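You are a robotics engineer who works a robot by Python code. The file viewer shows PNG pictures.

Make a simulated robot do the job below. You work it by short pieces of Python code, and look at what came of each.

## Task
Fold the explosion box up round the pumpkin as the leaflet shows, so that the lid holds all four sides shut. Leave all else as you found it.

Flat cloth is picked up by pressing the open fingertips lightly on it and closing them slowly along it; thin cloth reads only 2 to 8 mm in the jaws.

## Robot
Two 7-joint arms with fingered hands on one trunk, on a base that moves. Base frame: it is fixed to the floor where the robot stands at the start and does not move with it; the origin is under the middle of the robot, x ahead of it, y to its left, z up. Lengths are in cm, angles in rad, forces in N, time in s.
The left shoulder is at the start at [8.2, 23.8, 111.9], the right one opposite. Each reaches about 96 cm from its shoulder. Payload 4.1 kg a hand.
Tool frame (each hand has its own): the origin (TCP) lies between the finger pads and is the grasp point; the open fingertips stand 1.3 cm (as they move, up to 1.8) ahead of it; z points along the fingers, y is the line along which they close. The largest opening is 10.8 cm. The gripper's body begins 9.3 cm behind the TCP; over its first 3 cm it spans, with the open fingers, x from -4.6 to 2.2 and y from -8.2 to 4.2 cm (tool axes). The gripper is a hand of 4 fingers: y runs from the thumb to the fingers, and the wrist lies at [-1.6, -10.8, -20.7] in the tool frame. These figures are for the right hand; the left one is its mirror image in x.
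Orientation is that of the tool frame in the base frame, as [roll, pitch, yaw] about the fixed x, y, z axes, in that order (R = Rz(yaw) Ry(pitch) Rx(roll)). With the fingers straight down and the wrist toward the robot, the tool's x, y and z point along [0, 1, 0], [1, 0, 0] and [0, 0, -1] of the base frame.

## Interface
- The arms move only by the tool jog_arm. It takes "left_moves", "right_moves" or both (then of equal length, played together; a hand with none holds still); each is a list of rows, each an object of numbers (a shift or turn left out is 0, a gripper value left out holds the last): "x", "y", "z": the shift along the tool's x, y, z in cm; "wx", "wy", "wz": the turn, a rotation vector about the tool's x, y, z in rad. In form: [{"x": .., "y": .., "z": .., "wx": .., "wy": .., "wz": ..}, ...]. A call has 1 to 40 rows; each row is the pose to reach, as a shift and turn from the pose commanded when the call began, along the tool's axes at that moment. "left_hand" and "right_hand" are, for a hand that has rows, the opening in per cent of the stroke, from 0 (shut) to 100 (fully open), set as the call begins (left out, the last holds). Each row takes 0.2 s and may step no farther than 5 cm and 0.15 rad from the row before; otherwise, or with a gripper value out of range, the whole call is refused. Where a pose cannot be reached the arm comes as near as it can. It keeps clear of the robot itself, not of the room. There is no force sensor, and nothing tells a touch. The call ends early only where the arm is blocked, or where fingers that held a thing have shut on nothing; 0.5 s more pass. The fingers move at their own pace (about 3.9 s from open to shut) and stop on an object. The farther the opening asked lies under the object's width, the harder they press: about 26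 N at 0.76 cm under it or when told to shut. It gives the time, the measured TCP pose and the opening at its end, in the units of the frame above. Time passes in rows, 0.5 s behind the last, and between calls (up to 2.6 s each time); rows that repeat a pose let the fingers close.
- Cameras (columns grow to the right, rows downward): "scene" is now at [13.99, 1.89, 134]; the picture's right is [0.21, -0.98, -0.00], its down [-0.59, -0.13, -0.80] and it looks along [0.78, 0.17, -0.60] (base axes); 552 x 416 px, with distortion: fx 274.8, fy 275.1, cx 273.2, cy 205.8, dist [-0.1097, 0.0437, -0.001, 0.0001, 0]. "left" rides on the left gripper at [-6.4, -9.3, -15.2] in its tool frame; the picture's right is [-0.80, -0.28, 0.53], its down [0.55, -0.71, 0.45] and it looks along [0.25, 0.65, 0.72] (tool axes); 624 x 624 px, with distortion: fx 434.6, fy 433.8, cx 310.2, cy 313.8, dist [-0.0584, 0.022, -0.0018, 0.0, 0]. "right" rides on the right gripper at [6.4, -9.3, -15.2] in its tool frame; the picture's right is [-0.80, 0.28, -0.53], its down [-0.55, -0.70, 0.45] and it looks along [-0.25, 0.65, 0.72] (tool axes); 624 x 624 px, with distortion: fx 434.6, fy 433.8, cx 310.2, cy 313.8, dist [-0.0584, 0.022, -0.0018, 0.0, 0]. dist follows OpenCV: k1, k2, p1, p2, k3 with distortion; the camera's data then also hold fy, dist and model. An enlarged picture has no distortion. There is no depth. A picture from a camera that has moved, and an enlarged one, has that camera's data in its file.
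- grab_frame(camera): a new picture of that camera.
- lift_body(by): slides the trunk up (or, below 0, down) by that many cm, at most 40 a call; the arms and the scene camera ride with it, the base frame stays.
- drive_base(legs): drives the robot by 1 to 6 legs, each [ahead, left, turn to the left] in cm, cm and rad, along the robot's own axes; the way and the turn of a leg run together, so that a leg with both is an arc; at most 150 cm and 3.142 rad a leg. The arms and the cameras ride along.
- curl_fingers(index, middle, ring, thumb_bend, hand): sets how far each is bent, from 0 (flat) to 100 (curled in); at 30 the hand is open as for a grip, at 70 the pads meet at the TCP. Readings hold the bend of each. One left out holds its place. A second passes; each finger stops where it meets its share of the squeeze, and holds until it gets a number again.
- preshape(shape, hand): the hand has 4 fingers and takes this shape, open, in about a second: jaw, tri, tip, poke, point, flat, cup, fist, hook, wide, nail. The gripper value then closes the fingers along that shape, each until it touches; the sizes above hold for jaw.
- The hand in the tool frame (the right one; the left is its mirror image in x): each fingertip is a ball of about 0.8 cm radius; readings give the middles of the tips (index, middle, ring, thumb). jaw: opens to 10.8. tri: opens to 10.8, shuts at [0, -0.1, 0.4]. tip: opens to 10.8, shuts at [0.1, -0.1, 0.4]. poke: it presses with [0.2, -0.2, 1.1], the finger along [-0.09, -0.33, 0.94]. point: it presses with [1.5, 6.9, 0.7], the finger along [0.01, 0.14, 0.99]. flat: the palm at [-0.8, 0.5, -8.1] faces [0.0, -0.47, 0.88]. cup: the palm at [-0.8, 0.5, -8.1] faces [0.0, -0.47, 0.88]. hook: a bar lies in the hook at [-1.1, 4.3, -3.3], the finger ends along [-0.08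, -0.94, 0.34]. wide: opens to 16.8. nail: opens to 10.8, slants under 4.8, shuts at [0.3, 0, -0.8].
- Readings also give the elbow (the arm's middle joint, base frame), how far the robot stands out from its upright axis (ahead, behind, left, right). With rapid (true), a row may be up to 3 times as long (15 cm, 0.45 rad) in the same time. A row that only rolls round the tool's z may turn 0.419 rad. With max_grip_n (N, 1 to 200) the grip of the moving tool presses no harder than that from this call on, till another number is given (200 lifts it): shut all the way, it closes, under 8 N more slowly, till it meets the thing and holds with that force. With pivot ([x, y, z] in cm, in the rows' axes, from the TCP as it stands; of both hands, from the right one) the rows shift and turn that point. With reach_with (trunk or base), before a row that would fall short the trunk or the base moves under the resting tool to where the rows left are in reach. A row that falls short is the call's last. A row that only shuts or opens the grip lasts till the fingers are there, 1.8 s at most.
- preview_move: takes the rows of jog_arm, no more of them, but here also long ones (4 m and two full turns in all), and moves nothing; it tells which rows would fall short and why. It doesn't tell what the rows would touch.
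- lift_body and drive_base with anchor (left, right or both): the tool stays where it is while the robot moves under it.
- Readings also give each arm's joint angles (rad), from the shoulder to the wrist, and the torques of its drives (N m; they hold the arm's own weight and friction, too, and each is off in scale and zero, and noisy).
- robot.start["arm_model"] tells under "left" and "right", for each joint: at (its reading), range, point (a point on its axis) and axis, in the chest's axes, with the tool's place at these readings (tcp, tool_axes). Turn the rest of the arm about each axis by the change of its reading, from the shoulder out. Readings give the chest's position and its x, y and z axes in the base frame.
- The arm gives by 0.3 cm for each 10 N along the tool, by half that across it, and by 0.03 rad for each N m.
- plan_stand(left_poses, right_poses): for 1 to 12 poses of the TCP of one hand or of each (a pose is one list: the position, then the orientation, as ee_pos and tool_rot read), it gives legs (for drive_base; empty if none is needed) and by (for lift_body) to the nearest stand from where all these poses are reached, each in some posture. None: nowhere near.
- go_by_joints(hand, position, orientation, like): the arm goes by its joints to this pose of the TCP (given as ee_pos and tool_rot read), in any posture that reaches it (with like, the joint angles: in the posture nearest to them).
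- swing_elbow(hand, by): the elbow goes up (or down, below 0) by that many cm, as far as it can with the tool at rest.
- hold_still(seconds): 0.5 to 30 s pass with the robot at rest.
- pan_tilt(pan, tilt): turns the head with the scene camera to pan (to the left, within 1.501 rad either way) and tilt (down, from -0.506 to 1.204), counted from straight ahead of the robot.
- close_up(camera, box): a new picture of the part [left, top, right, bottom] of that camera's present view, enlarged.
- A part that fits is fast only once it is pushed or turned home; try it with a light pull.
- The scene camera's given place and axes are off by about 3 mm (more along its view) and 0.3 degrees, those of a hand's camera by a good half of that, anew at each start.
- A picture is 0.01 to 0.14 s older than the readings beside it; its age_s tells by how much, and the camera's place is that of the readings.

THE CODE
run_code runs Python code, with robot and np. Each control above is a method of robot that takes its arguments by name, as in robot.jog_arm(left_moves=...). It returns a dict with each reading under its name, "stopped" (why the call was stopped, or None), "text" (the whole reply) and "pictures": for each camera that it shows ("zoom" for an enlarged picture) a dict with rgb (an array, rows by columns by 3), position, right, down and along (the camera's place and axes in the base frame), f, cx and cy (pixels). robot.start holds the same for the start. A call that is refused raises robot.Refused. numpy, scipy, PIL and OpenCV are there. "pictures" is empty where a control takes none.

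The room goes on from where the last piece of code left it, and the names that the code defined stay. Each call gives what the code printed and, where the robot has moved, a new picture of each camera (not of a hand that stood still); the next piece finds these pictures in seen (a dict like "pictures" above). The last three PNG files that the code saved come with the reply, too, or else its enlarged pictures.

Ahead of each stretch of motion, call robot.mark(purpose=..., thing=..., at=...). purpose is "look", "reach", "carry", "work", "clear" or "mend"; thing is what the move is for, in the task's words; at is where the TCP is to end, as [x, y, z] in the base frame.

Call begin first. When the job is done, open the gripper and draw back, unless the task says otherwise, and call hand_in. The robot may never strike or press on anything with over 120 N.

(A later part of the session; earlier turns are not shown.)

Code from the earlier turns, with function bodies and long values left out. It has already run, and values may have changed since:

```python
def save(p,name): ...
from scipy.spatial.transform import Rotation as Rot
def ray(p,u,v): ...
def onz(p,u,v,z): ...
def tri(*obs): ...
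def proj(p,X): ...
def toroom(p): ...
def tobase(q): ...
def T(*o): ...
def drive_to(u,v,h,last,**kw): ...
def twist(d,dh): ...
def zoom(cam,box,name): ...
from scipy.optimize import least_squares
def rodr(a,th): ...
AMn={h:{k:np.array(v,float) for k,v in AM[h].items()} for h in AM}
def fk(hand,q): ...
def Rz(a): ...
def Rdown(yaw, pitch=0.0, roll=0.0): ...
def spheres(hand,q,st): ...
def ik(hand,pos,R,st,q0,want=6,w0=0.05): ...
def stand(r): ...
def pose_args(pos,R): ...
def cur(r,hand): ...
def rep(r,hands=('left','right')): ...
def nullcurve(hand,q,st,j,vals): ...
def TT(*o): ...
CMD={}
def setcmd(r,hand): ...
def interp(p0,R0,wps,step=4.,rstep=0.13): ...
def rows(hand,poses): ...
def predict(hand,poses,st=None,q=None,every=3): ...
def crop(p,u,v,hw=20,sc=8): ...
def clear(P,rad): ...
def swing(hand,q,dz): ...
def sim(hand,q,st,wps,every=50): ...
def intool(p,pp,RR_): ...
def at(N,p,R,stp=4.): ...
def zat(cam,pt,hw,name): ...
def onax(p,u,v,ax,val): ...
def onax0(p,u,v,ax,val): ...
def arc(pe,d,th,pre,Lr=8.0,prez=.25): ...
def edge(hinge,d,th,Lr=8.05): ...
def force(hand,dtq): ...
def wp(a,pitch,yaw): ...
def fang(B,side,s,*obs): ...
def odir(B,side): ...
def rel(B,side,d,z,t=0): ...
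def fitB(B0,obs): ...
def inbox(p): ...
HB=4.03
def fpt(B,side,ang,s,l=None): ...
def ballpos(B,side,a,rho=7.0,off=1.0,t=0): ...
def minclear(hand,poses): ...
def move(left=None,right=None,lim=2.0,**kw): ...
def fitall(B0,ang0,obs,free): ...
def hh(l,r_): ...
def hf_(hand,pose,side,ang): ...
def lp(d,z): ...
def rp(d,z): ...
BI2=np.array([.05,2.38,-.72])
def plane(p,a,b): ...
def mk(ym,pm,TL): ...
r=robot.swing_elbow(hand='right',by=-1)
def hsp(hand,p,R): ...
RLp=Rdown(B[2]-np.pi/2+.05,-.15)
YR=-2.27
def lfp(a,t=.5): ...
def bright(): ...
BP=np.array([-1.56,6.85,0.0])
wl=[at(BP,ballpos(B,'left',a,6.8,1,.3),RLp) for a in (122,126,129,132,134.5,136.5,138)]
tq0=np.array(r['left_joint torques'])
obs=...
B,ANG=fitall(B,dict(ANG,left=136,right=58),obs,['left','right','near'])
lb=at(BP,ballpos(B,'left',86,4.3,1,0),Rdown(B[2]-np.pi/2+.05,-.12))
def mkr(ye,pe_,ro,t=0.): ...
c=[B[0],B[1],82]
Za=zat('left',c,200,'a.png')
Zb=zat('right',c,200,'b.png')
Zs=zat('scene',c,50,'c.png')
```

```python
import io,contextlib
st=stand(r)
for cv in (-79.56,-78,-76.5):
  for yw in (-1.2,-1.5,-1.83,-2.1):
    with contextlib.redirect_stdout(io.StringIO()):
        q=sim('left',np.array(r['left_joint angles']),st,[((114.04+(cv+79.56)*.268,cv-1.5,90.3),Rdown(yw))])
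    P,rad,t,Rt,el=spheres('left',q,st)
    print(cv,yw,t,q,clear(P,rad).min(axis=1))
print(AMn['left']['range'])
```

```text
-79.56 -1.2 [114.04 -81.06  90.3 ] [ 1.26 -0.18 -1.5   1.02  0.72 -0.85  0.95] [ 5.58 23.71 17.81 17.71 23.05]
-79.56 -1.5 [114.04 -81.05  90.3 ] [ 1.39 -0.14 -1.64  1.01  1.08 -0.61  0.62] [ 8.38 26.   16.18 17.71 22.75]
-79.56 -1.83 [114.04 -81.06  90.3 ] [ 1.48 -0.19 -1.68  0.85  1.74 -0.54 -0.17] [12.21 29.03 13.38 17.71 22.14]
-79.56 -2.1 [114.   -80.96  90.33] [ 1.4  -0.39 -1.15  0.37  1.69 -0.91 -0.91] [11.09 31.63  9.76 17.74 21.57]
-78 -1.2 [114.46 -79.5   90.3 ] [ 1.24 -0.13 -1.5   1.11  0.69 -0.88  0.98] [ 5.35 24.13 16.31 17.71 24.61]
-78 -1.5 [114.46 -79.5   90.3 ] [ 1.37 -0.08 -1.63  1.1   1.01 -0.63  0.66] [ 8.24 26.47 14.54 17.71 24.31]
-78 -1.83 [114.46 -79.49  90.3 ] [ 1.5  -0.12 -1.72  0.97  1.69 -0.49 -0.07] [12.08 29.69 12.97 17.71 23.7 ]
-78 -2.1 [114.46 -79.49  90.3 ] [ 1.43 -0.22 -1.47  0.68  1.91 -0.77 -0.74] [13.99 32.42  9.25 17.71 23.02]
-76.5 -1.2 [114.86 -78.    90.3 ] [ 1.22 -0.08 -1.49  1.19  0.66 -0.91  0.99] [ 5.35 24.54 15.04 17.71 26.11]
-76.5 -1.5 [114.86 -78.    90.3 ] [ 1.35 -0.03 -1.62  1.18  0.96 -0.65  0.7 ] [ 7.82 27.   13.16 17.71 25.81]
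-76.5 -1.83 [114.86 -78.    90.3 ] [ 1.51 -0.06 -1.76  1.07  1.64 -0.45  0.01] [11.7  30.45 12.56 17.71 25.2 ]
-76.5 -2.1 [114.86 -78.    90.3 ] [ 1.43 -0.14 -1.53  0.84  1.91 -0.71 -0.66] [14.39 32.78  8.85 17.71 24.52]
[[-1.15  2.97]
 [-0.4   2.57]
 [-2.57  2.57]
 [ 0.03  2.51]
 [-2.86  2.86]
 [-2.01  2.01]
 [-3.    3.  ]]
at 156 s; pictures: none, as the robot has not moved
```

```python
def flapco(p,side):
    o=odir(B,side);t=np.array([-o[1],o[0],0]);d=np.array(p)-rel(B,side,HB,78.05)
    rr=np.hypot(d@o,d[2]);return np.degrees(np.arctan2(d[2],d@o)+np.arcsin(1/rr)),np.sqrt(rr*rr-1),d@t
print(flapco(CMD['left'][0]+CMD['left'][1]@BP,'left'),flapco(CMD['right'][0]+CMD['right'][1]@BI2,'right'))
W=mkr(-1.42,.55,.2)
for tl in (0,-1):
  for al in (84,90):
    lb=at(BP,ballpos(B,'left',al,4.3,1,tl),Rdown(B[2]-np.pi/2+.05,-.12))
    print('tl',tl,'al',al,'left hand vs left flap',[hf_('left',lb,'left',a) for a in (al,al+5,al+10)],minclear('left',interp(*CMD['left'],[lb])))
    print([hh(lb,w)[0] for w in W])
for a in (86,95,105): print(a,[hf_('right',w,'left',a) for w in W])
for s in ('near','far'): print(s,[hf_('right',w,s,ANG[s]) for w in W])
print(minclear('right',interp(*CMD['right'],W)))
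for w in W[-6:]: print(inbox(w[0]+w[1]@np.array([0,-2.49,-.86])),inbox(w[0]+w[1]@BI2))
```

```text
(np.float64(135.5789720893727), np.float64(6.542149181450207), np.float64(0.3323167960461028)) (np.float64(59.302336199420154), np.float64(6.972704427647008), np.float64(0.3123084892027728))
tl 0 al 84 left hand vs left flap [np.float64(0.1), np.float64(0.5), np.float64(0.9)] [10.22 35.2   8.38  8.42 34.09]
[np.float64(6.1), np.float64(5.8), np.float64(5.4), np.float64(5.1), np.float64(4.8), np.float64(4.3), np.float64(3.9), np.float64(3.5), np.float64(3.1), np.float64(2.6), np.float64(2.1), np.float64(1.7), np.float64(1.4)]
tl 0 al 90 left hand vs left flap [np.float64(0.1), np.float64(0.5), np.float64(0.8)] [10.15 35.07  8.54  8.55 33.88]
[np.float64(5.7), np.float64(5.3), np.float64(5.0), np.float64(4.7), np.float64(4.3), np.float64(3.9), np.float64(3.5), np.float64(3.1), np.float64(2.7), np.float64(2.2), np.float64(1.8), np.float64(1.4), np.float64(1.1)]
tl -1 al 84 left hand vs left flap [np.float64(0.1), np.float64(0.5), np.float64(0.9)] [10.6  35.61  8.09  8.42 33.96]
[np.float64(6.0), np.float64(5.7), np.float64(5.5), np.float64(5.2), np.float64(5.0), np.float64(4.6), np.float64(4.3), np.float64(4.0), np.float64(3.6), np.float64(3.2), np.float64(2.7), np.float64(2.4), np.float64(2.1)]
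tl -1 al 90 left hand vs left flap [np.float64(0.1), np.float64(0.5), np.float64(0.8)] [10.53 35.47  8.21  8.55 33.75]
[np.float64(5.5), np.float64(5.2), np.float64(5.0), np.float64(4.8), np.float64(4.6), np.float64(4.2), np.float64(3.9), np.float64(3.6), np.float64(3.3), np.float64(2.9), np.float64(2.4), np.float64(2.1), np.float64(1.9)]
86 [np.float64(5.4), np.float64(5.1), np.float64(4.7), np.float64(4.2), np.float64(3.7), np.float64(3.2), np.float64(2.7), np.float64(2.3), np.float64(1.9), np.float64(1.6), np.float64(1.1), np.float64(0.7), np.float64(0.3)]
95 [np.float64(4.1), np.float64(3.8), np.float64(3.4), np.float64(3.0), np.float64(2.5), np.float64(2.1), np.float64(1.9), np.float64(1.6), np.float64(1.3), np.float64(0.7), np.float64(0.1), np.float64(-0.3), np.float64(-0.6)]
105 [np.float64(2.7), np.float64(2.5), np.float64(2.1), np.float64(1.8), np.float64(1.5), np.float64(1.4), np.float64(1.5), np.float64(1.0), np.float64(0.5), np.float64(0.3), np.float64(0.3), np.float64(0.4), np.float64(0.5)]
near [np.float64(3.9), np.float64(3.8), np.float64(3.7), np.float64(3.6), np.float64(3.4), np.float64(3.2), np.float64(3.1), np.float64(2.9), np.float64(2.9), np.float64(2.8), np.float64(2.6), np.float64(2.5), np.float64(2.5)]
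far [np.float64(3.0), np.float64(3.8), np.float64(4.6), np.float64(5.1), np.float64(5.2), np.float64(5.0), np.float64(4.7), np.float64(4.2), np.float64(4.0), np.float64(3.7), np.float64(3.6), np.float64(3.4), np.float64(3.4)]
[ 6.18  2.65 14.36 10.56 16.04]
[-1.57  0.73  9.37] [ 0.   -3.21  6.97]
[-1.73  1.52  9.34] [ 0.   -2.25  6.79]
[-1.71  2.15  9.22] [-0.   -1.56  6.57]
[-1.71  2.71  8.98] [ 0.   -1.    6.33]
[-1.71  3.14  8.76] [-0.   -0.57  6.1 ]
[-1.71  3.45  8.57] [-0.   -0.26  5.91]
at 156 s; pictures: none, as the robot has not moved
```

```python
def mkr2(B,spec,ye=-1.42,pe_=.58,ro=.2,t=0.,rho=7.1):
    return [at(BI2,ballpos(B,'right',a,rho,1,t),Rdown(YR+(ye-YR)*f,.3+(pe_-.3)*g,ro*f)) for a,f,g in spec]
Wr=mkr2(B,((59,.12,0),(60,.25,.05),(62,.38,.12),(66,.5,.2),(72,.62,.3),(80,.74,.45),(88,.85,.6),(96,.94,.75),(103,1,.9),(109,1,1),(113,1,1)))
RLb=Rdown(B[2]-np.pi/2+.05,-.13)
Wl=[at(BP,ballpos(B,'left',a,rh,1,t),RLb) for a,rh,t in ((130,6.5,.3),(122,6.4,.2),(112,6.1,0),(102,5.6,-.2),(93,5.0,-.4),(87,4.4,-.6),(85,4.1,-.7))]
print([hh(Wl[min(i,6)],w)[0] for i,w in enumerate(Wr)],len(interp(*CMD['right'],Wr)))
robot.mark(purpose='work',thing='right side of the explosion box',at=tobase(Wr[-1][0]).tolist())
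r=move(left=Wl,right=Wr,lim=1.5)
c=[B[0],B[1],82]
Za=zat('left',c,200,'a.png');Zb=zat('right',c,200,'b.png');Zs=zat('scene',c,50,'c.png');bright()
```

```text
[np.float64(1.5), np.float64(1.7), np.float64(2.5), np.float64(3.5), np.float64(4.5), np.float64(5.1), np.float64(5.1), np.float64(4.9), np.float64(4.7), np.float64(4.2), np.float64(3.8)] 11
left min clear [ 9.58 34.    8.36  8.14 31.96]
right min clear [ 6.19  2.01 14.36 11.12 16.03]
left cmd [119.06 -68.23  81.16] err [ 0.11 -0.07  0.05] [-0.001, -0.002, 0.005]
right cmd [113.21 -79.29  85.68] err [ 0.07 -0.14 -0.15] [-0.006, -0.002, -0.002]
stopped None t 158.6 stand [ 74.42 -27.06  -0.41 130.92]
left [119.17 -68.3   81.21] y [-0.2  -0.97  0.13] z [-0.02 -0.13 -0.99] w 10.34 point [28.0, 100.0, 100.0, 99.0] 
  elbow [122.88 -25.45 117.7 ] q [ 1.23  0.2  -1.82  1.3   0.97 -0.23  0.41] clear [11.28 37.47  8.39  8.67 36.33]
  tips [[-1.47, 6.72, 0.03], [1.08, -0.66, -6.05], [2.67, -1.13, -6.72], [-1.09, 3.42, -2.85]] 
  tips room [[116.36, -74.52, 82.05], [120.51, -67.11, 87.12], [122.18, -66.89, 87.73], [117.48, -71.03, 84.48]] 
  tq [22.59, 1.98, 11.09, 2.27, -0.97, 0.59, -0.07]
right [113.28 -79.43  85.53] y [ 0.13 -0.83 -0.54] z [ 0.12  0.56 -0.82] w 3.16 nail [65.0, 93.0, 95.0, 30.0] 
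  elbow [ 80.43 -64.96  96.27] q [ 0.28  0.24  0.04  1.77  0.26 -1.86  1.22] clear [10.62  0.94 18.59 11.24 17.95]
  tips [[-0.03, 2.36, -0.69], [-0.88, -0.41, -5.13], [-2.78, -0.81, -5.97], [0.0, -2.49, -0.86]] 
  tips room [[113.47, -81.78, 84.81], [111.75, -81.98, 89.82], [109.73, -82.19, 90.41], [112.87, -77.84, 87.59]] 
  tq [16.68, 5.18, 1.41, 8.86, -0.57, 0.69, 0.16]
at 159 s; pictures: scene, right, left, a.png, b.png, c.png
```

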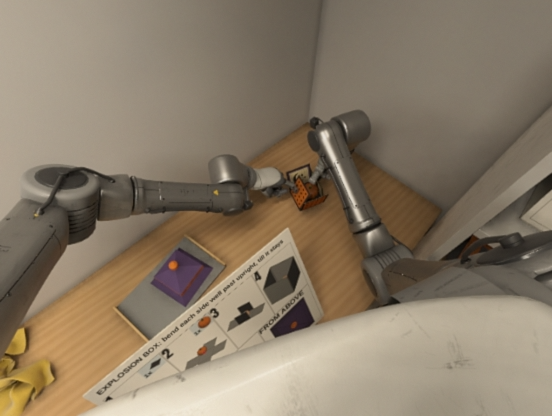

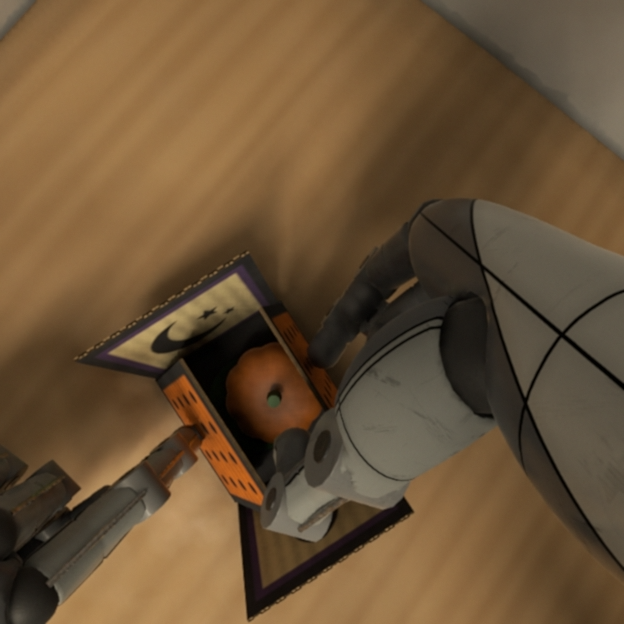

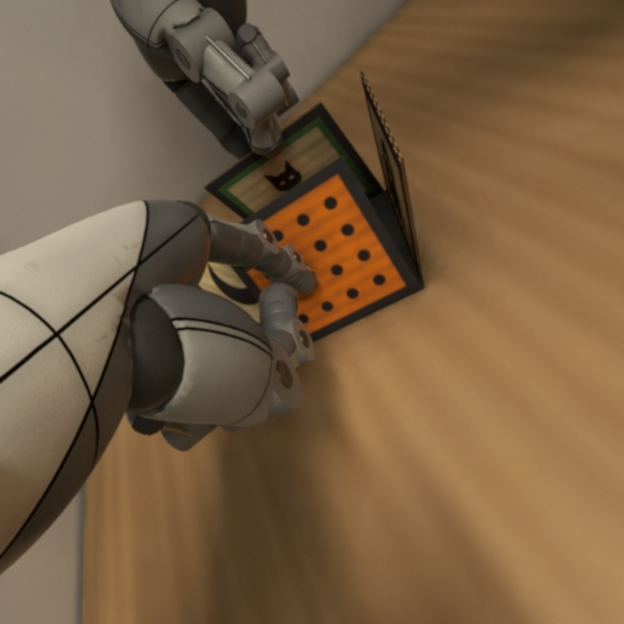

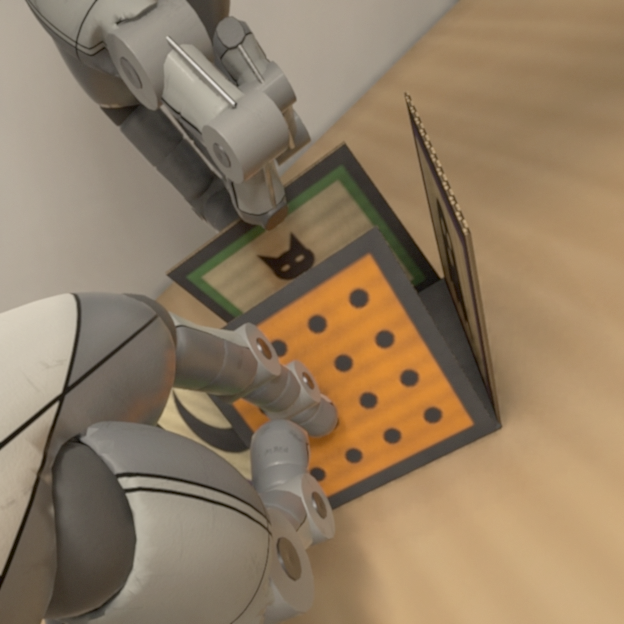

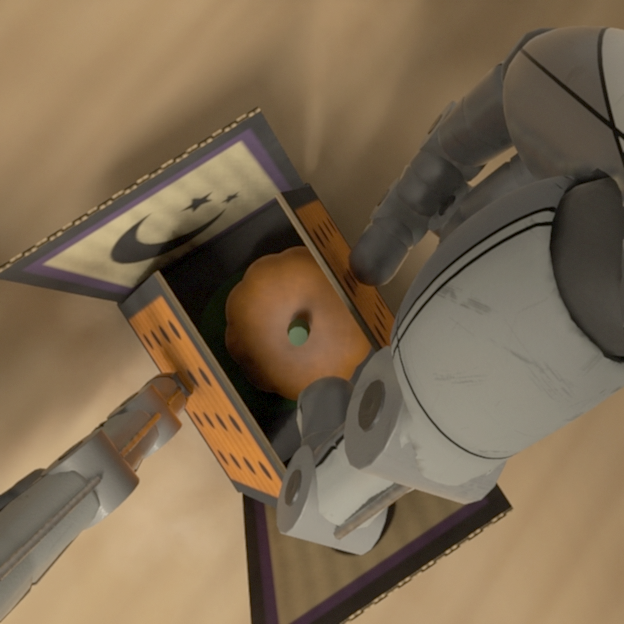

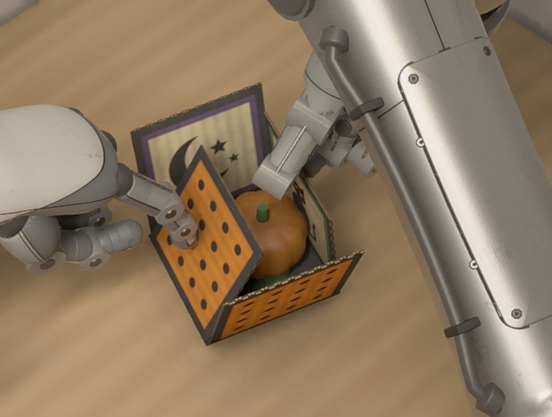

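```python
obs=[(Za,376,228,'left',1,8),(Za,501,427,'left',1,0),(Za,344,144,'right',-1,8),(Za,167,274,'right',1,8),(Za,407,94,'near',1,8),(Za,467,234,'near',-1,8),
(Zb,259,110,'far',-1,8),(Zb,157,272,'left',-1,8),(Zb,278,195,'right',1,8),(Zb,310,184,'right',1,0),(Zb,511,509,'near',1,8),(Zb,118,304,'left',-1,0),
(Zs,201,146,'left',-1,8),(Zs,262,252,'left',1,8),(Zs,131,131,'far',1,8),(Zs,261,83,'far',-1,8),(Zs,362,252,'near',1,8),(Zs,222,306,'near',-1,8),(Zs,208,345,'left',1,0)]
B1,A1=fitall(B,dict(ANG,left=100,right=105),obs,['left','right','near','far'])
```

```text
B [114.482, -77.149, -0.4] {'left': 112.3, 'right': 97.0, 'near': 72.5, 'far': 72.1} off [ 0.04  0.26  0.38 -0.1  -0.15  0.27  0.07 -0.11 -0.22] res [-0.22 -0.33 -0.06  0.34  0.18  0.14  0.12  0.13  0.19  0.19 -0.23 -0.46
  0.3  -0.29  0.03  0.03  0.2  -0.04 -0.45  0.47  0.21 -0.46 -0.31  0.34
 -0.03 -0.13 -0.03  0.03  0.12 -0.32  0.11  0.27  0.21  0.27  0.27 -0.24
 -0.65  0.1 ]
at 159 s; pictures: none, as the robot has not moved
```

```python
def fit6(B0,ang0,obs,free,sig=.15):
    cams=list({id(o[0]):o[0] for o in obs}.values());ci={id(c):i for i,c in enumerate(cams)}
    def pt(x,an,sd,s_,l):
        P=fpt((0,0,0),sd,an[sd],s_,l)-[0,0,78]
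        return Rz(x[2])@Rot.from_rotvec([x[3],x[4],0]).as_matrix()@P+[x[0],x[1],78+4.1*(abs(x[3])+abs(x[4]))]
    def f(x):
        an=dict(ang0);an.update(zip(free,x[5:5+len(free)]));off=x[5+len(free):].reshape(-1,3);e=[]
        for p,u,v,sd,s_,l in obs:
            X=tobase(pt(x,an,sd,s_,l)+off[ci[id(p)]]);e+=list((proj(p,X)[0]-[u,v])/p['f']*np.linalg.norm(X-p['position'])/.06)
        return np.r_[e,off.ravel()/sig]
    s=least_squares(f,np.r_[B0,-.02,.01,[ang0[k] for k in free],np.zeros(3*len(cams))])
    print('B',s.x[:3].round(3).tolist(),'tilt deg (about far axis, about left axis)',np.degrees(s.x[3:5]),dict(zip(free,s.x[5:5+len(free)].round(1).tolist())),'off',s.x[5+len(free):],'res',(s.fun[:2*len(obs)]*.06))
    return s.x[:5],dict(ang0,**dict(zip(free,s.x[5:5+len(free)])))
X6,A6=fit6(B1,A1,obs,['left','right','near','far'])
```

```text
B [114.234, -77.698, -0.398] tilt deg (about far axis, about left axis) [-6.29 -0.  ] {'left': 114.5, 'right': 95.6, 'near': 72.6, 'far': 74.1} off [-0.02 -0.01 -0.26  0.04 -0.05  0.05 -0.02  0.05 -0.19] res [-0.05 -0.14 -0.04  0.08  0.04 -0.04 -0.   -0.03  0.    0.02  0.02  0.09
  0.01 -0.05 -0.08  0.   -0.06 -0.02 -0.09  0.11  0.05  0.    0.15 -0.02
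  0.01 -0.15  0.04  0.02 -0.05  0.06  0.02  0.02  0.07 -0.04  0.02 -0.01
 -0.11  0.07]
at 159 s; pictures: none, as the robot has not moved
```

```python
def lidclear(hand,wps):
    with contextlib.redirect_stdout(io.StringIO()): q=sim(hand,np.array(r[hand+'_joint angles']),stand(r),wps)
    P,rad,_,_,_=spheres(hand,q,stand(r));return round((np.linalg.norm(P-[119.5,-33.2,86.2],axis=1)-rad-1.1).min(),1),q
B=(114.55,-78.2,-.25)
for pl,yl in ((-.13,.05),(-.35,.05),(-.35,-.15),(-.5,0)):
  lb=at(BP,ballpos(B,'left',102,3.6,1,0),Rdown(-.262-np.pi/2+yl,pl))
  print('left',pl,yl,lb[0]+lb[1]@BP,minclear('left',interp(*CMD['left'],[lb])),lidclear('left',[lb]),'low',(lambda P,ra:(P[:,2]-ra).min())(*hsp('left',*lb[:2])))
  for ye,pe,ro in ((-1.42,.58,.2),(-1.55,.58,.2),(-1.55,.58,.35),(-1.55,.65,.2),(-1.5,.5,.2)):
    w=at(BI2,ballpos(B,'right',131,7.0,1,0),Rdown(ye,pe,ro))
    print('   ',ye,pe,ro,'hh',hh(lb,w)[0],'flap',[float(hf_('right',w,'left',a)) for a in (95,100,105,110)],minclear('right',interp(*CMD['right'],[w]))[:2], minclear('right',[w[:2]])[:2])
```

```text
left -0.13 0.05 [115.6  -74.07  81.78] [10.81 37.37  8.5   7.87 36.77] (np.float64(14.0), array([ 1.22,  0.2 , -1.82,  1.3 ,  0.97, -0.22,  0.41])) low 80.67269751368688
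    -1.42 0.58 0.2 hh 0.9 flap [-0.4, -0.0, 0.6, 1.0] [8.43 2.87] [8.43 2.87]
    -1.55 0.58 0.2 hh 0.5 flap [-0.4, 0.1, 0.8, 1.0] [7.27 4.13] [7.27 4.13]
    -1.55 0.58 0.35 hh 0.5 flap [-0.4, 0.1, 0.8, 1.0] [6.41 3.12] [6.41 5.69]
    -1.55 0.65 0.2 hh 0.8 flap [-0.1, 0.2, 0.8, 1.0] [7.53 2.45] [7.53 4.02]
    -1.5 0.5 0.2 hh 0.4 flap [-0.6, 0.1, 0.8, 1.0] [7.03 3.81] [7.03 3.81]
left -0.35 0.05 [115.6  -74.07  81.78] [ 9.89 38.27  7.89  5.32 37.36] (np.float64(7.9), array([ 1.03,  0.23, -1.7 ,  1.24,  0.81, -0.04,  0.34])) low 80.50242768088512
    -1.42 0.58 0.2 hh 1.7 flap [-0.4, -0.0, 0.6, 1.0] [8.43 2.87] [8.43 2.87]
    -1.55 0.58 0.2 hh 1.4 flap [-0.4, 0.1, 0.8, 1.0] [7.27 4.13] [7.27 4.13]
    -1.55 0.58 0.35 hh 1.4 flap [-0.4, 0.1, 0.8, 1.0] [6.41 3.12] [6.41 5.69]
    -1.55 0.65 0.2 hh 1.7 flap [-0.1, 0.2, 0.8, 1.0] [7.53 2.45] [7.53 4.02]
    -1.5 0.5 0.2 hh 1.2 flap [-0.6, 0.1, 0.8, 1.0] [7.03 3.81] [7.03 3.81]
left -0.35 -0.15 [115.6  -74.07  81.78] [12.37 39.26  2.31  5.32 36.59] (np.float64(11.2), array([ 1.34,  0.06, -2.3 ,  1.03,  1.13,  0.48,  0.48])) low 80.50242768088512
    -1.42 0.58 0.2 hh 1.9 flap [-0.4, -0.0, 0.6, 1.0] [8.43 2.87] [8.43 2.87]
    -1.55 0.58 0.2 hh 1.5 flap [-0.4, 0.1, 0.8, 1.0] [7.27 4.13] [7.27 4.13]
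    -1.55 0.58 0.35 hh 1.5 flap [-0.4, 0.1, 0.8, 1.0] [6.41 3.12] [6.41 5.69]
    -1.55 0.65 0.2 hh 1.8 flap [-0.1, 0.2, 0.8, 1.0] [7.53 2.45] [7.53 4.02]
    -1.5 0.5 0.2 hh 1.4 flap [-0.6, 0.1, 0.8, 1.0] [7.03 3.81] [7.03 3.81]
left -0.5 0 [115.6  -74.07  81.78] [ 9.68 38.68  5.85  3.4  37.22] (np.float64(5.5), array([ 1.04,  0.19, -1.83,  1.11,  0.89,  0.26,  0.29])) low 79.58892865269357
    -1.42 0.58 0.2 hh 2.3 flap [-0.4, -0.0, 0.6, 1.0] [8.43 2.87] [8.43 2.87]
    -1.55 0.58 0.2 hh 2.0 flap [-0.4, 0.1, 0.8, 1.0] [7.27 4.13] [7.27 4.13]
    -1.55 0.58 0.35 hh 2.0 flap [-0.4, 0.1, 0.8, 1.0] [6.41 3.12] [6.41 5.69]
    -1.55 0.65 0.2 hh 2.3 flap [-0.1, 0.2, 0.8, 1.0] [7.53 2.45] [7.53 4.02]
    -1.5 0.5 0.2 hh 1.8 flap [-0.6, 0.1, 0.8, 1.0] [7.03 3.81] [7.03 3.81]
at 159 s; pictures: none, as the robot has not moved
```

```python
lb=at(BP,ballpos(B,'left',102,3.6,1,0),Rdown(-.262-np.pi/2+.05,-.33),.5)
Wr=[at(BI2,ballpos(B,'right',a,rh,1,t),Rdown(y,.6,.2)) for a,rh,t,y in ((108,6.8,-.1,-1.47),(114,6.9,0,-1.52),(120,7,0,-1.55),(124,7,0,-1.55),(127,7,0,-1.55),(130,7,0,-1.55))]
robot.mark(purpose='work',thing='right side of the explosion box',at=tobase(Wr[-1][0]).tolist())
r=move(left=[lb],right=Wr,lim=.9)
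c=[B[0],B[1],82]
Za=zat('left',c,200,'a.png');Zb=zat('right',c,220,'b.png');Zs=zat('scene',c,40,'c.png');bright()
```

```text
left min clear [ 9.95 37.93  7.96  5.56 36.8 ]
right min clear [ 7.41  1.77 17.2  10.49 18.31]
left cmd [118.49 -68.07  79.56] err [ 0.12 -0.   -0.03] [-0.005, 0.003, 0.003]
right cmd [114.52 -76.12  84.81] err [ 0.12 -0.09 -0.02] [-0.006, -0.002, -0.002]
stopped None t 160.3 stand [ 74.37 -27.11  -0.41 130.99]
left [118.61 -68.07  79.53] y [-0.2  -0.92  0.33] z [-0.07 -0.32 -0.94] w 10.34 point [28.0, 100.0, 100.0, 99.0] 
  elbow [121.63 -21.29 111.52] q [ 1.03  0.24 -1.69  1.26  0.8  -0.08  0.34] clear [ 9.83 38.69  8.12  5.9  38.33]
  tips [[-1.47, 6.72, 0.03], [1.08, -0.66, -6.05], [2.67, -1.13, -6.72], [-1.09, 3.42, -2.85]] 
  tips room [[115.86, -73.98, 81.72], [120.22, -65.74, 85.02], [121.91, -65.42, 85.5], [117.07, -70.09, 83.35]] 
  tq [20.35, 0.61, 10.75, 4.34, -1.03, 0.67, -0.07]
right [114.65 -76.2   84.79] y [ 0.02 -0.83 -0.56] z [ 0.19  0.55 -0.81] w 3.35 nail [66.0, 93.0, 95.0, 30.0] 
  elbow [ 80.49 -63.59  95.9 ] q [ 0.27  0.21 -0.03  1.78  0.23 -1.85  1.41] clear [ 8.9   2.23 17.37 10.74 21.18]
  tips [[0.06, 2.4, -0.84], [-0.88, -0.41, -5.13], [-2.78, -0.81, -5.97], [0.0, -2.49, -0.86]] 
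  tips room [[114.59, -78.66, 84.14], [112.8, -78.62, 89.04], [110.77, -78.57, 89.63], [114.44, -74.62, 86.88]] 
  tq [14.86, 3.11, 0.41, 8.72, -0.12, 0.33, 0.1]
at 160 s; pictures: scene, right, left, a.png, b.png, c.png
```

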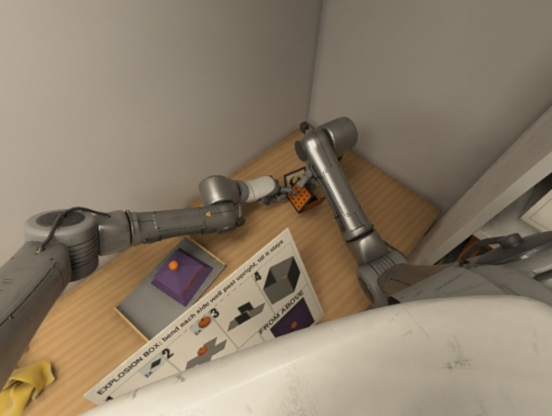

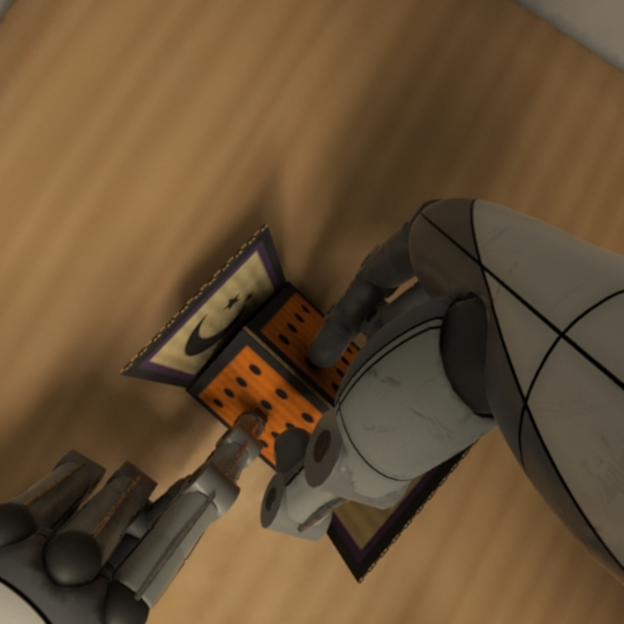

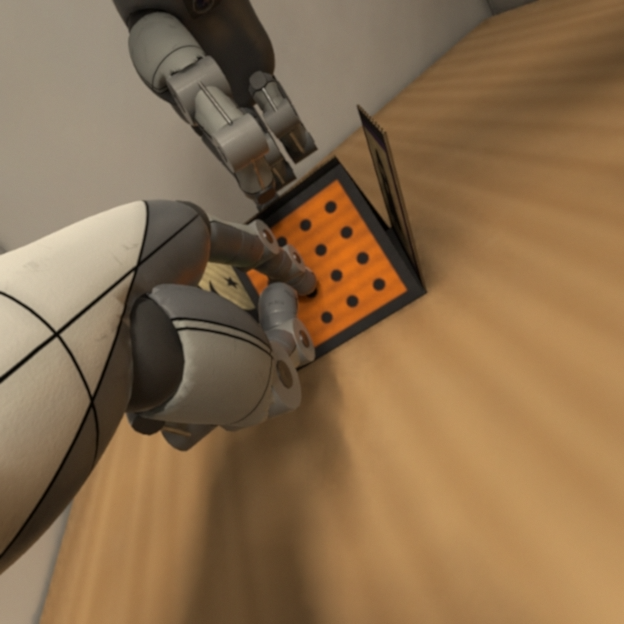

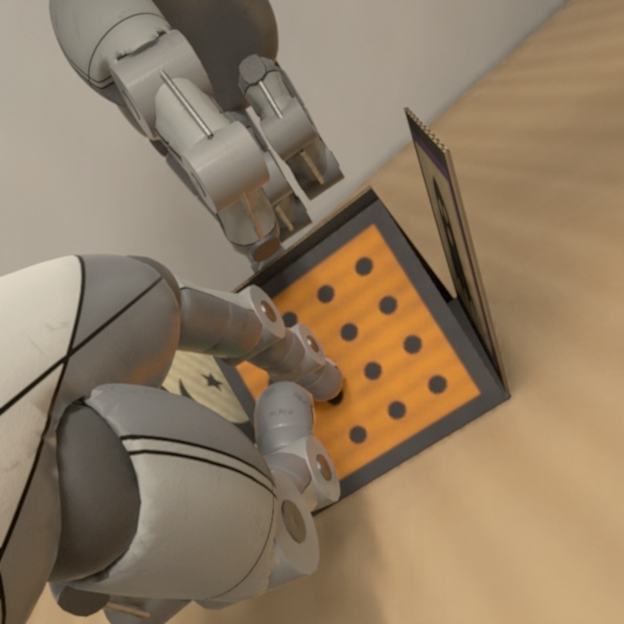

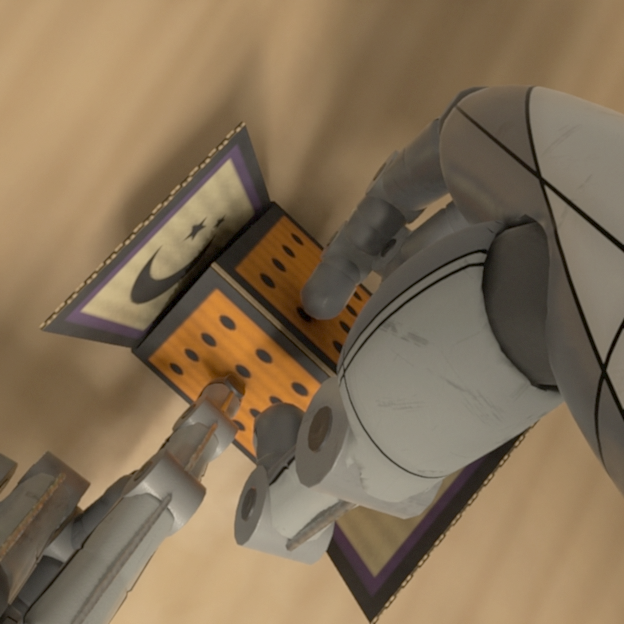

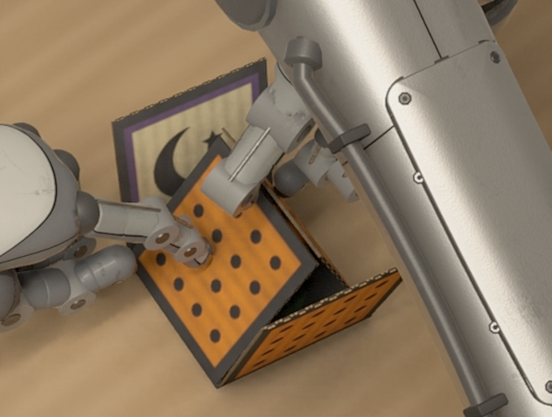

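```python
obs=[(Za,378,196,'left',1,8),(Za,510,397,'left',1,0),(Za,371,186,'right',-1,8),(Za,406,108,'near',1,8),(Za,446,152,'near',-1,8),
(Zb,244,123,'far',-1,8),(Zb,41,328,'far',1,8),(Zb,211,264,'left',-1,8),(Zb,216,261,'right',1,8),(Zb,274,201,'right',1,0),(Zb,131,349,'left',-1,0),(Zb,371,623,'near',-1,8),
(Zs,219,135,'left',-1,8),(Zs,223,128,'right',1,8),(Zs,319,262,'left',1,8),(Zs,112,122,'far',1,8),(Zs,265,58,'far',-1,8),(Zs,267,328,'near',-1,8),(Zs,217,388,'left',1,0)]
X6,A6=fit6(B,dict(ANG,left=120,right=120),obs,['left','right','near','far'])
```

```text
B [114.478, -76.422, -0.265] tilt deg (about far axis, about left axis) [ 0.36 -0.2 ] {'left': 122.5, 'right': 116.3, 'near': 72.9, 'far': 74.1} off [-0.09 -0.06 -0.32  0.14 -0.02  0.15 -0.06  0.08 -0.14] res [-0.03 -0.07  0.02  0.09 -0.04 -0.1  -0.03  0.05  0.04  0.01 -0.01 -0.08
 -0.   -0.01 -0.    0.01 -0.11  0.04 -0.09  0.09  0.14  0.02  0.07 -0.04
  0.06 -0.08 -0.03 -0.06 -0.01 -0.01  0.04  0.01  0.07  0.   -0.15  0.07
  0.02  0.05]
at 160 s; pictures: none, as the robot has not moved
```

```python
B=(114.48,-76.42,-.265);ANG=A6
print(flapco(CMD['left'][0]+CMD['left'][1]@BP,'left'),flapco(CMD['right'][0]+CMD['right'][1]@BI2,'right'))
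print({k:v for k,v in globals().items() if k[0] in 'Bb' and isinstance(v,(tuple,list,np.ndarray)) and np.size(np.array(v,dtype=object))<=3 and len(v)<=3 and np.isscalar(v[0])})
p0=robot.start['pictures']['scene']
from PIL import Image
uv=proj(p0,tobase([121,-75.5,78]))[0];print(uv)
im=Image.fromarray(p0['rgb']).crop((int(uv[0])-40,int(uv[1])-30,int(uv[0])+40,int(uv[1])+30)).resize((800,600),Image.BICUBIC);im.save('a.png')
```

```text
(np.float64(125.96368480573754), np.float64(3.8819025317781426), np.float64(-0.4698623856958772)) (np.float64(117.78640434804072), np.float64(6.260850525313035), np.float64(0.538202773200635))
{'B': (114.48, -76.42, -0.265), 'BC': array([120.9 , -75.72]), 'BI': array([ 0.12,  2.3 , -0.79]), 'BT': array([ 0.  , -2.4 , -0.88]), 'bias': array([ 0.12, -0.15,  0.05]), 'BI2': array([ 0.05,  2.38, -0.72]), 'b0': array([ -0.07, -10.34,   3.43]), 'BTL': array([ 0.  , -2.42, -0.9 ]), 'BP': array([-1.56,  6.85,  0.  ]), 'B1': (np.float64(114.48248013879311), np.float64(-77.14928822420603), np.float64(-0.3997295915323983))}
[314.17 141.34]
at 160 s; pictures: a.png
```

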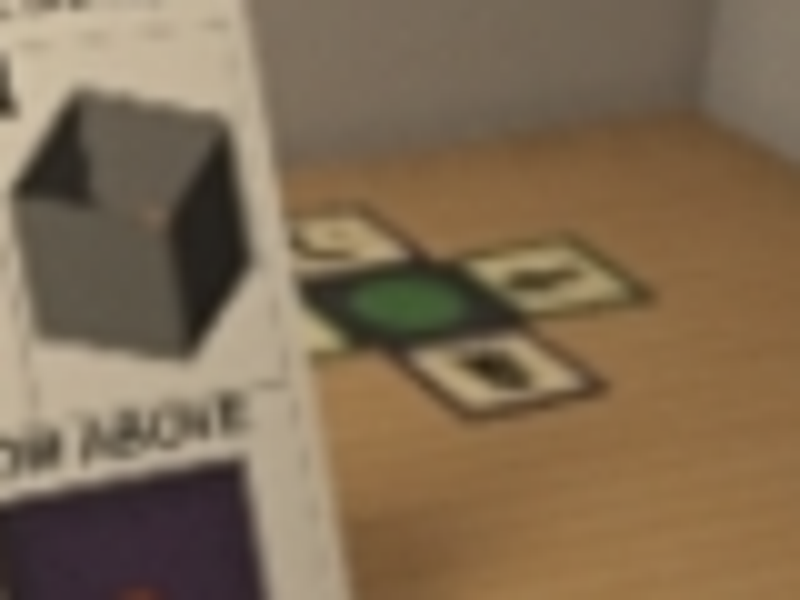

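```python
Bs=lambda f:(B[0]+2.4*f,B[1]-.3*f,B[2])
RLb=CMD['left'][1]
sch=((121,118,.08),(115,119,.22),(109,122,.4),(105,125,.6),(104,128,.78),(104,130,.92),(104,131.5,1))
Wl=[at(BP,ballpos(Bs(f),'left',al,3.88-(126-al)*.012,1,-.4),RLb) for al,ar,f in sch]
Wr=[at(BI2,ballpos(Bs(f),'right',ar,6.26+(ar-118)*.022,1,.5),Rdown(-1.55,.6+.07*f,.2)) for al,ar,f in sch]
B_=B;B=Bs(1)
print([hh(a,b)[0] for a,b in zip(Wl,Wr)],[hf_('right',Wr[-1],'left',a) for a in (100,103,106)])
robot.mark(purpose='work',thing='right side of the explosion box',at=tobase(Wr[-1][0]).tolist())
r=move(left=Wl,right=Wr,lim=1.5)
c=[B[0],B[1],82]
Za=zat('left',c,200,'a.png');Zb=zat('right',c,230,'b.png');Zs=zat('scene',c,40,'c.png');bright()
```

```text
[np.float64(1.7), np.float64(1.9), np.float64(2.0), np.float64(2.0), np.float64(1.9), np.float64(1.7), np.float64(1.6)] [np.float64(-0.2), np.float64(0.1), np.float64(0.5)]
left min clear [10.1  39.08  5.23  5.58 38.57]
right min clear [ 7.73  2.34 14.4  10.81 20.86]
left cmd [121.24 -66.84  79.58] err [ 0.02  0.11 -0.04] [-0.006, 0.003, 0.003]
right cmd [117.29 -74.96  84.54] err [ 0.04 -0.07  0.06] [-0.006, 0.001, -0.004]
stopped None t 162.0 stand [ 74.44 -27.05  -0.41 130.93]
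left [121.25 -66.73  79.54] y [-0.2  -0.92  0.33] z [-0.07 -0.32 -0.94] w 0.02 point [28.0, 100.0, 100.0, 99.0] 
  elbow [122.85 -21.3  113.31] q [ 1.09  0.26 -1.78  1.24  0.87  0.02  0.35] clear [11.77 41.79  5.29  5.9  39.61]
  tips [[-1.47, 6.72, 0.03], [1.08, -0.66, -6.05], [2.67, -1.13, -6.72], [-1.09, 3.42, -2.85]] 
  tips room [[118.5, -72.64, 81.73], [122.86, -64.39, 85.03], [124.56, -64.07, 85.5], [119.72, -68.74, 83.36]] 
  tq [22.26, 1.02, 10.47, 3.0, -0.86, 0.65, -0.03]
right [117.33 -75.03  84.6 ] y [ 0.01 -0.79 -0.62] z [ 0.19  0.61 -0.77] w 3.32 nail [66.0, 93.0, 95.0, 30.0] 
  elbow [ 82.15 -64.74  96.76] q [ 0.32  0.23 -0.06  1.71  0.32 -1.84  1.48] clear [ 9.1   1.97 14.52 11.53 21.1 ]
  tips [[0.06, 2.4, -0.84], [-0.88, -0.41, -5.13], [-2.78, -0.81, -5.97], [0.0, -2.49, -0.86]] 
  tips room [[117.26, -77.43, 83.78], [115.5, -77.73, 88.68], [113.47, -77.72, 89.28], [117.14, -73.59, 86.8]] 
  tq [16.26, 3.05, 0.12, 8.88, 0.01, 0.67, 0.19]
at 162 s; pictures: scene, right, left, a.png, b.png, c.png
```

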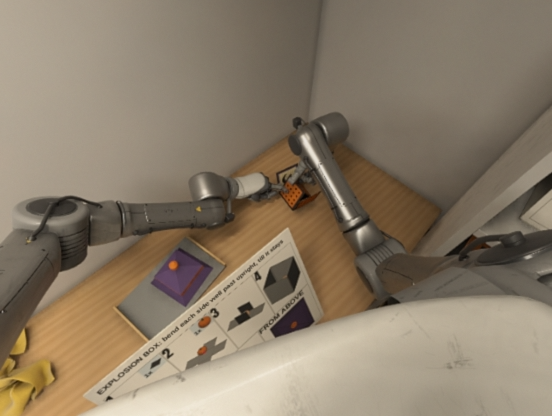

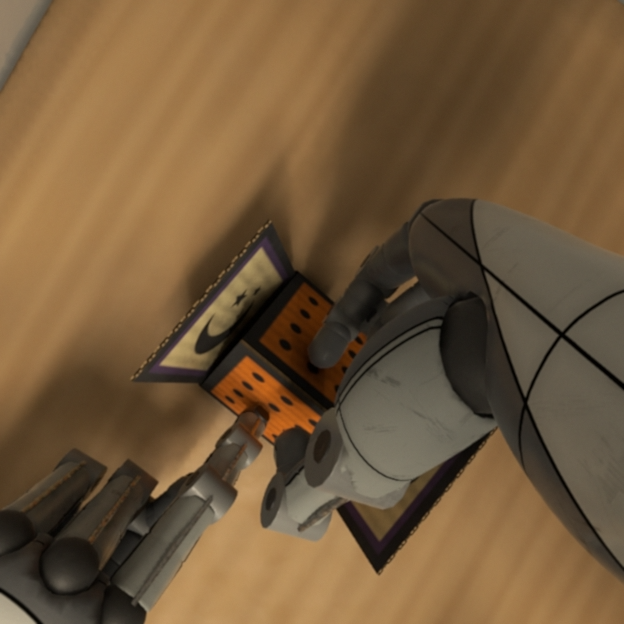

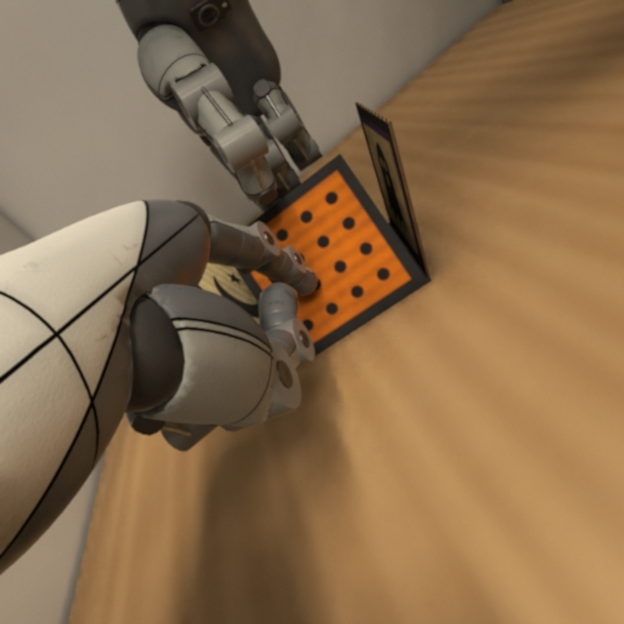

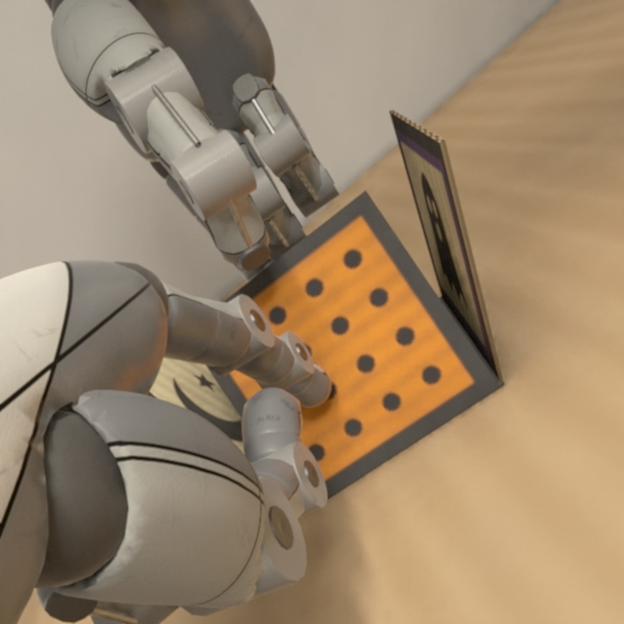

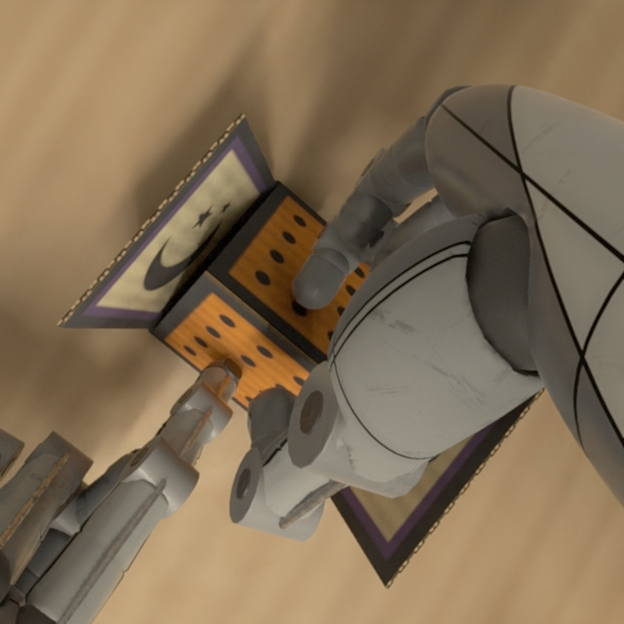

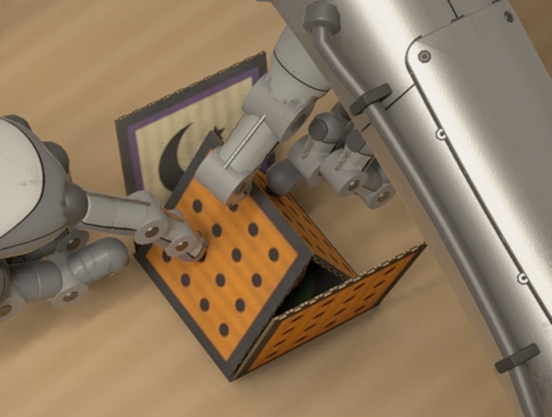

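```python
obs=[(Za,366,191,'left',1,8),(Za,504,384,'left',1,0),(Za,391,111,'near',1,8),(Za,442,141,'near',-1,8),
(Zb,244,115,'far',-1,8),(Zb,58,325,'far',1,8),(Zb,207,269,'left',-1,8),(Zb,279,181,'right',1,0),(Zb,150,331,'left',-1,0),(Zb,387,588,'near',-1,8),
(Zs,211,130,'left',-1,8),(Zs,312,252,'left',1,8),(Zs,115,119,'far',1,8),(Zs,264,51,'far',-1,8),(Zs,277,318,'near',-1,8),(Zs,230,381,'left',1,0),(Zs,426,242,'near',1,8)]
X6,A6=fit6(B,dict(ANG,left=115,right=125),obs,['left','right','near','far'])
```

```text
B [116.846, -75.692, -0.219] tilt deg (about far axis, about left axis) [ 0.3 -0. ] {'left': 117.7, 'right': 855.0, 'near': 72.7, 'far': 74.0} off [-0.05 -0.06 -0.23  0.06 -0.03  0.13 -0.02  0.09 -0.22] res [-0.05 -0.16 -0.02  0.09  0.01  0.02  0.02  0.04 -0.02 -0.07  0.01  0.01
 -0.03  0.04 -0.08  0.09  0.08 -0.05  0.03 -0.01  0.02 -0.11  0.09 -0.03
 -0.02  0.06  0.02  0.02 -0.19  0.08 -0.04  0.04  0.12 -0.09]
at 162 s; pictures: none, as the robot has not moved
```

```python
B=(116.85,-75.69,-.219)
print(flapco(CMD['left'][0]+CMD['left'][1]@BP,'left'),flapco(CMD['right'][0]+CMD['right'][1]@BI2,'right'))
al0,rl0,tl0=flapco(CMD['left'][0]+CMD['left'][1]@BP,'left');ar0,rr0,tr0=flapco(CMD['right'][0]+CMD['right'][1]@BI2,'right')
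sch=((al0-.5,3.1,-.31,0),(al0-1,2.55,-.29,0),(al0-2,2.0,-.27,.5),(al0-4,1.6,-.25,2),(al0-6,1.5,-.25,4),(al0-7,1.5,-.25,6),(al0-8,1.5,-.25,7.5),(al0-8,1.5,-.25,8.5))
Wl=[at(BP,ballpos(B,'left',al,rh,1,tl0),Rdown(-.262-np.pi/2+.05,pl)) for al,rh,pl,dr in sch]
Wr=[at(BI2,ballpos(B,'right',ar0+dr,rr0+dr*.02,1,tr0),Rdown(-1.55,.67,.2)) for al,rh,pl,dr in sch]
print([hh(a,b)[0] for a,b in zip(Wl,Wr)],[hf_('right',Wr[-1],'left',a) for a in (100,103,106)],[hf_('left',Wl[-1],'left',a) for a in (75,85,95)],'low',(lambda P,ra:(P[:,2]-ra).min())(*hsp('left',*Wl[-1][:2])),lidclear('left',Wl[-1:])[0])
robot.mark(purpose='work',thing='right side of the explosion box',at=tobase(Wr[-1][0]).tolist())
r=move(left=Wl,right=Wr,lim=1.5)
c=[B[0],B[1],82]
Za=zat('left',c,200,'a.png');Zb=zat('right',c,230,'b.png');Zs=zat('scene',c,40,'c.png');bright()
```

```text
(np.float64(118.87297510523241), np.float64(3.7314951189988617), np.float64(-0.842337918879441)) (np.float64(124.16667292007621), np.float64(6.057379513908062), np.float64(0.7325616376332059))
[np.float64(2.0), np.float64(2.4), np.float64(2.8), np.float64(2.9), np.float64(2.9), np.float64(2.7), np.float64(2.5), np.float64(2.4)] [np.float64(-0.5), np.float64(-0.1), np.float64(0.3)] [np.float64(-1.0), np.float64(-0.6), np.float64(-0.4)] low 78.68912635716568 8.6
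left min clear [12.02 41.83  5.23  4.55 39.66]
right min clear [ 8.49  2.01 14.2  10.77 20.86]
left cmd [121.56 -65.39  78.11] err [ 0.26  0.08 -0.  ] [-0.01, -0.003, 0.001]
right cmd [117.49 -74.07  84.22] err [ 0.06 -0.28  0.17] [-0.014, -0.003, -0.004]
stopped None t 164.1 stand [ 74.43 -27.03  -0.41 130.93]
left [121.81 -65.31  78.11] y [-0.2  -0.94  0.26] z [-0.05 -0.25 -0.97] w 10.4 point [29.0, 100.0, 100.0, 99.0] 
  elbow [122.98 -21.42 114.57] q [ 1.12  0.27 -1.83  1.24  0.88 -0.02  0.37] clear [12.25 42.19  5.35  4.97 40.42]
  tips [[-1.41, 6.65, 0.17], [1.08, -0.66, -6.05], [2.67, -1.13, -6.72], [-1.09, 3.42, -2.85]] 
  tips room [[119.07, -71.34, 79.65], [123.3, -63.39, 83.79], [124.98, -63.11, 84.33], [120.19, -67.59, 81.74]] 
  tq [21.56, -0.33, 10.29, 3.3, -0.88, 0.77, -0.05]
right [117.55 -74.35  84.39] y [ 0.02 -0.79 -0.61] z [ 0.19  0.6  -0.78] w 3.34 nail [67.0, 93.0, 95.0, 30.0] 
  elbow [ 82.14 -64.08  96.3 ] q [ 0.32  0.22 -0.07  1.72  0.3  -1.83  1.49] clear [ 8.54  2.41 14.36 11.35 22.05]
  tips [[0.03, 2.25, -0.76], [-0.88, -0.41, -5.13], [-2.78, -0.81, -5.97], [0.0, -2.49, -0.86]] 
  tips room [[117.47, -76.59, 83.61], [115.7, -77.01, 88.48], [113.67, -77.0, 89.07], [117.35, -72.89, 86.58]] 
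  tq [14.34, 0.95, -0.46, 7.44, 0.97, 0.08, 0.03]
at 164 s; pictures: scene, right, left, a.png, b.png, c.png
```

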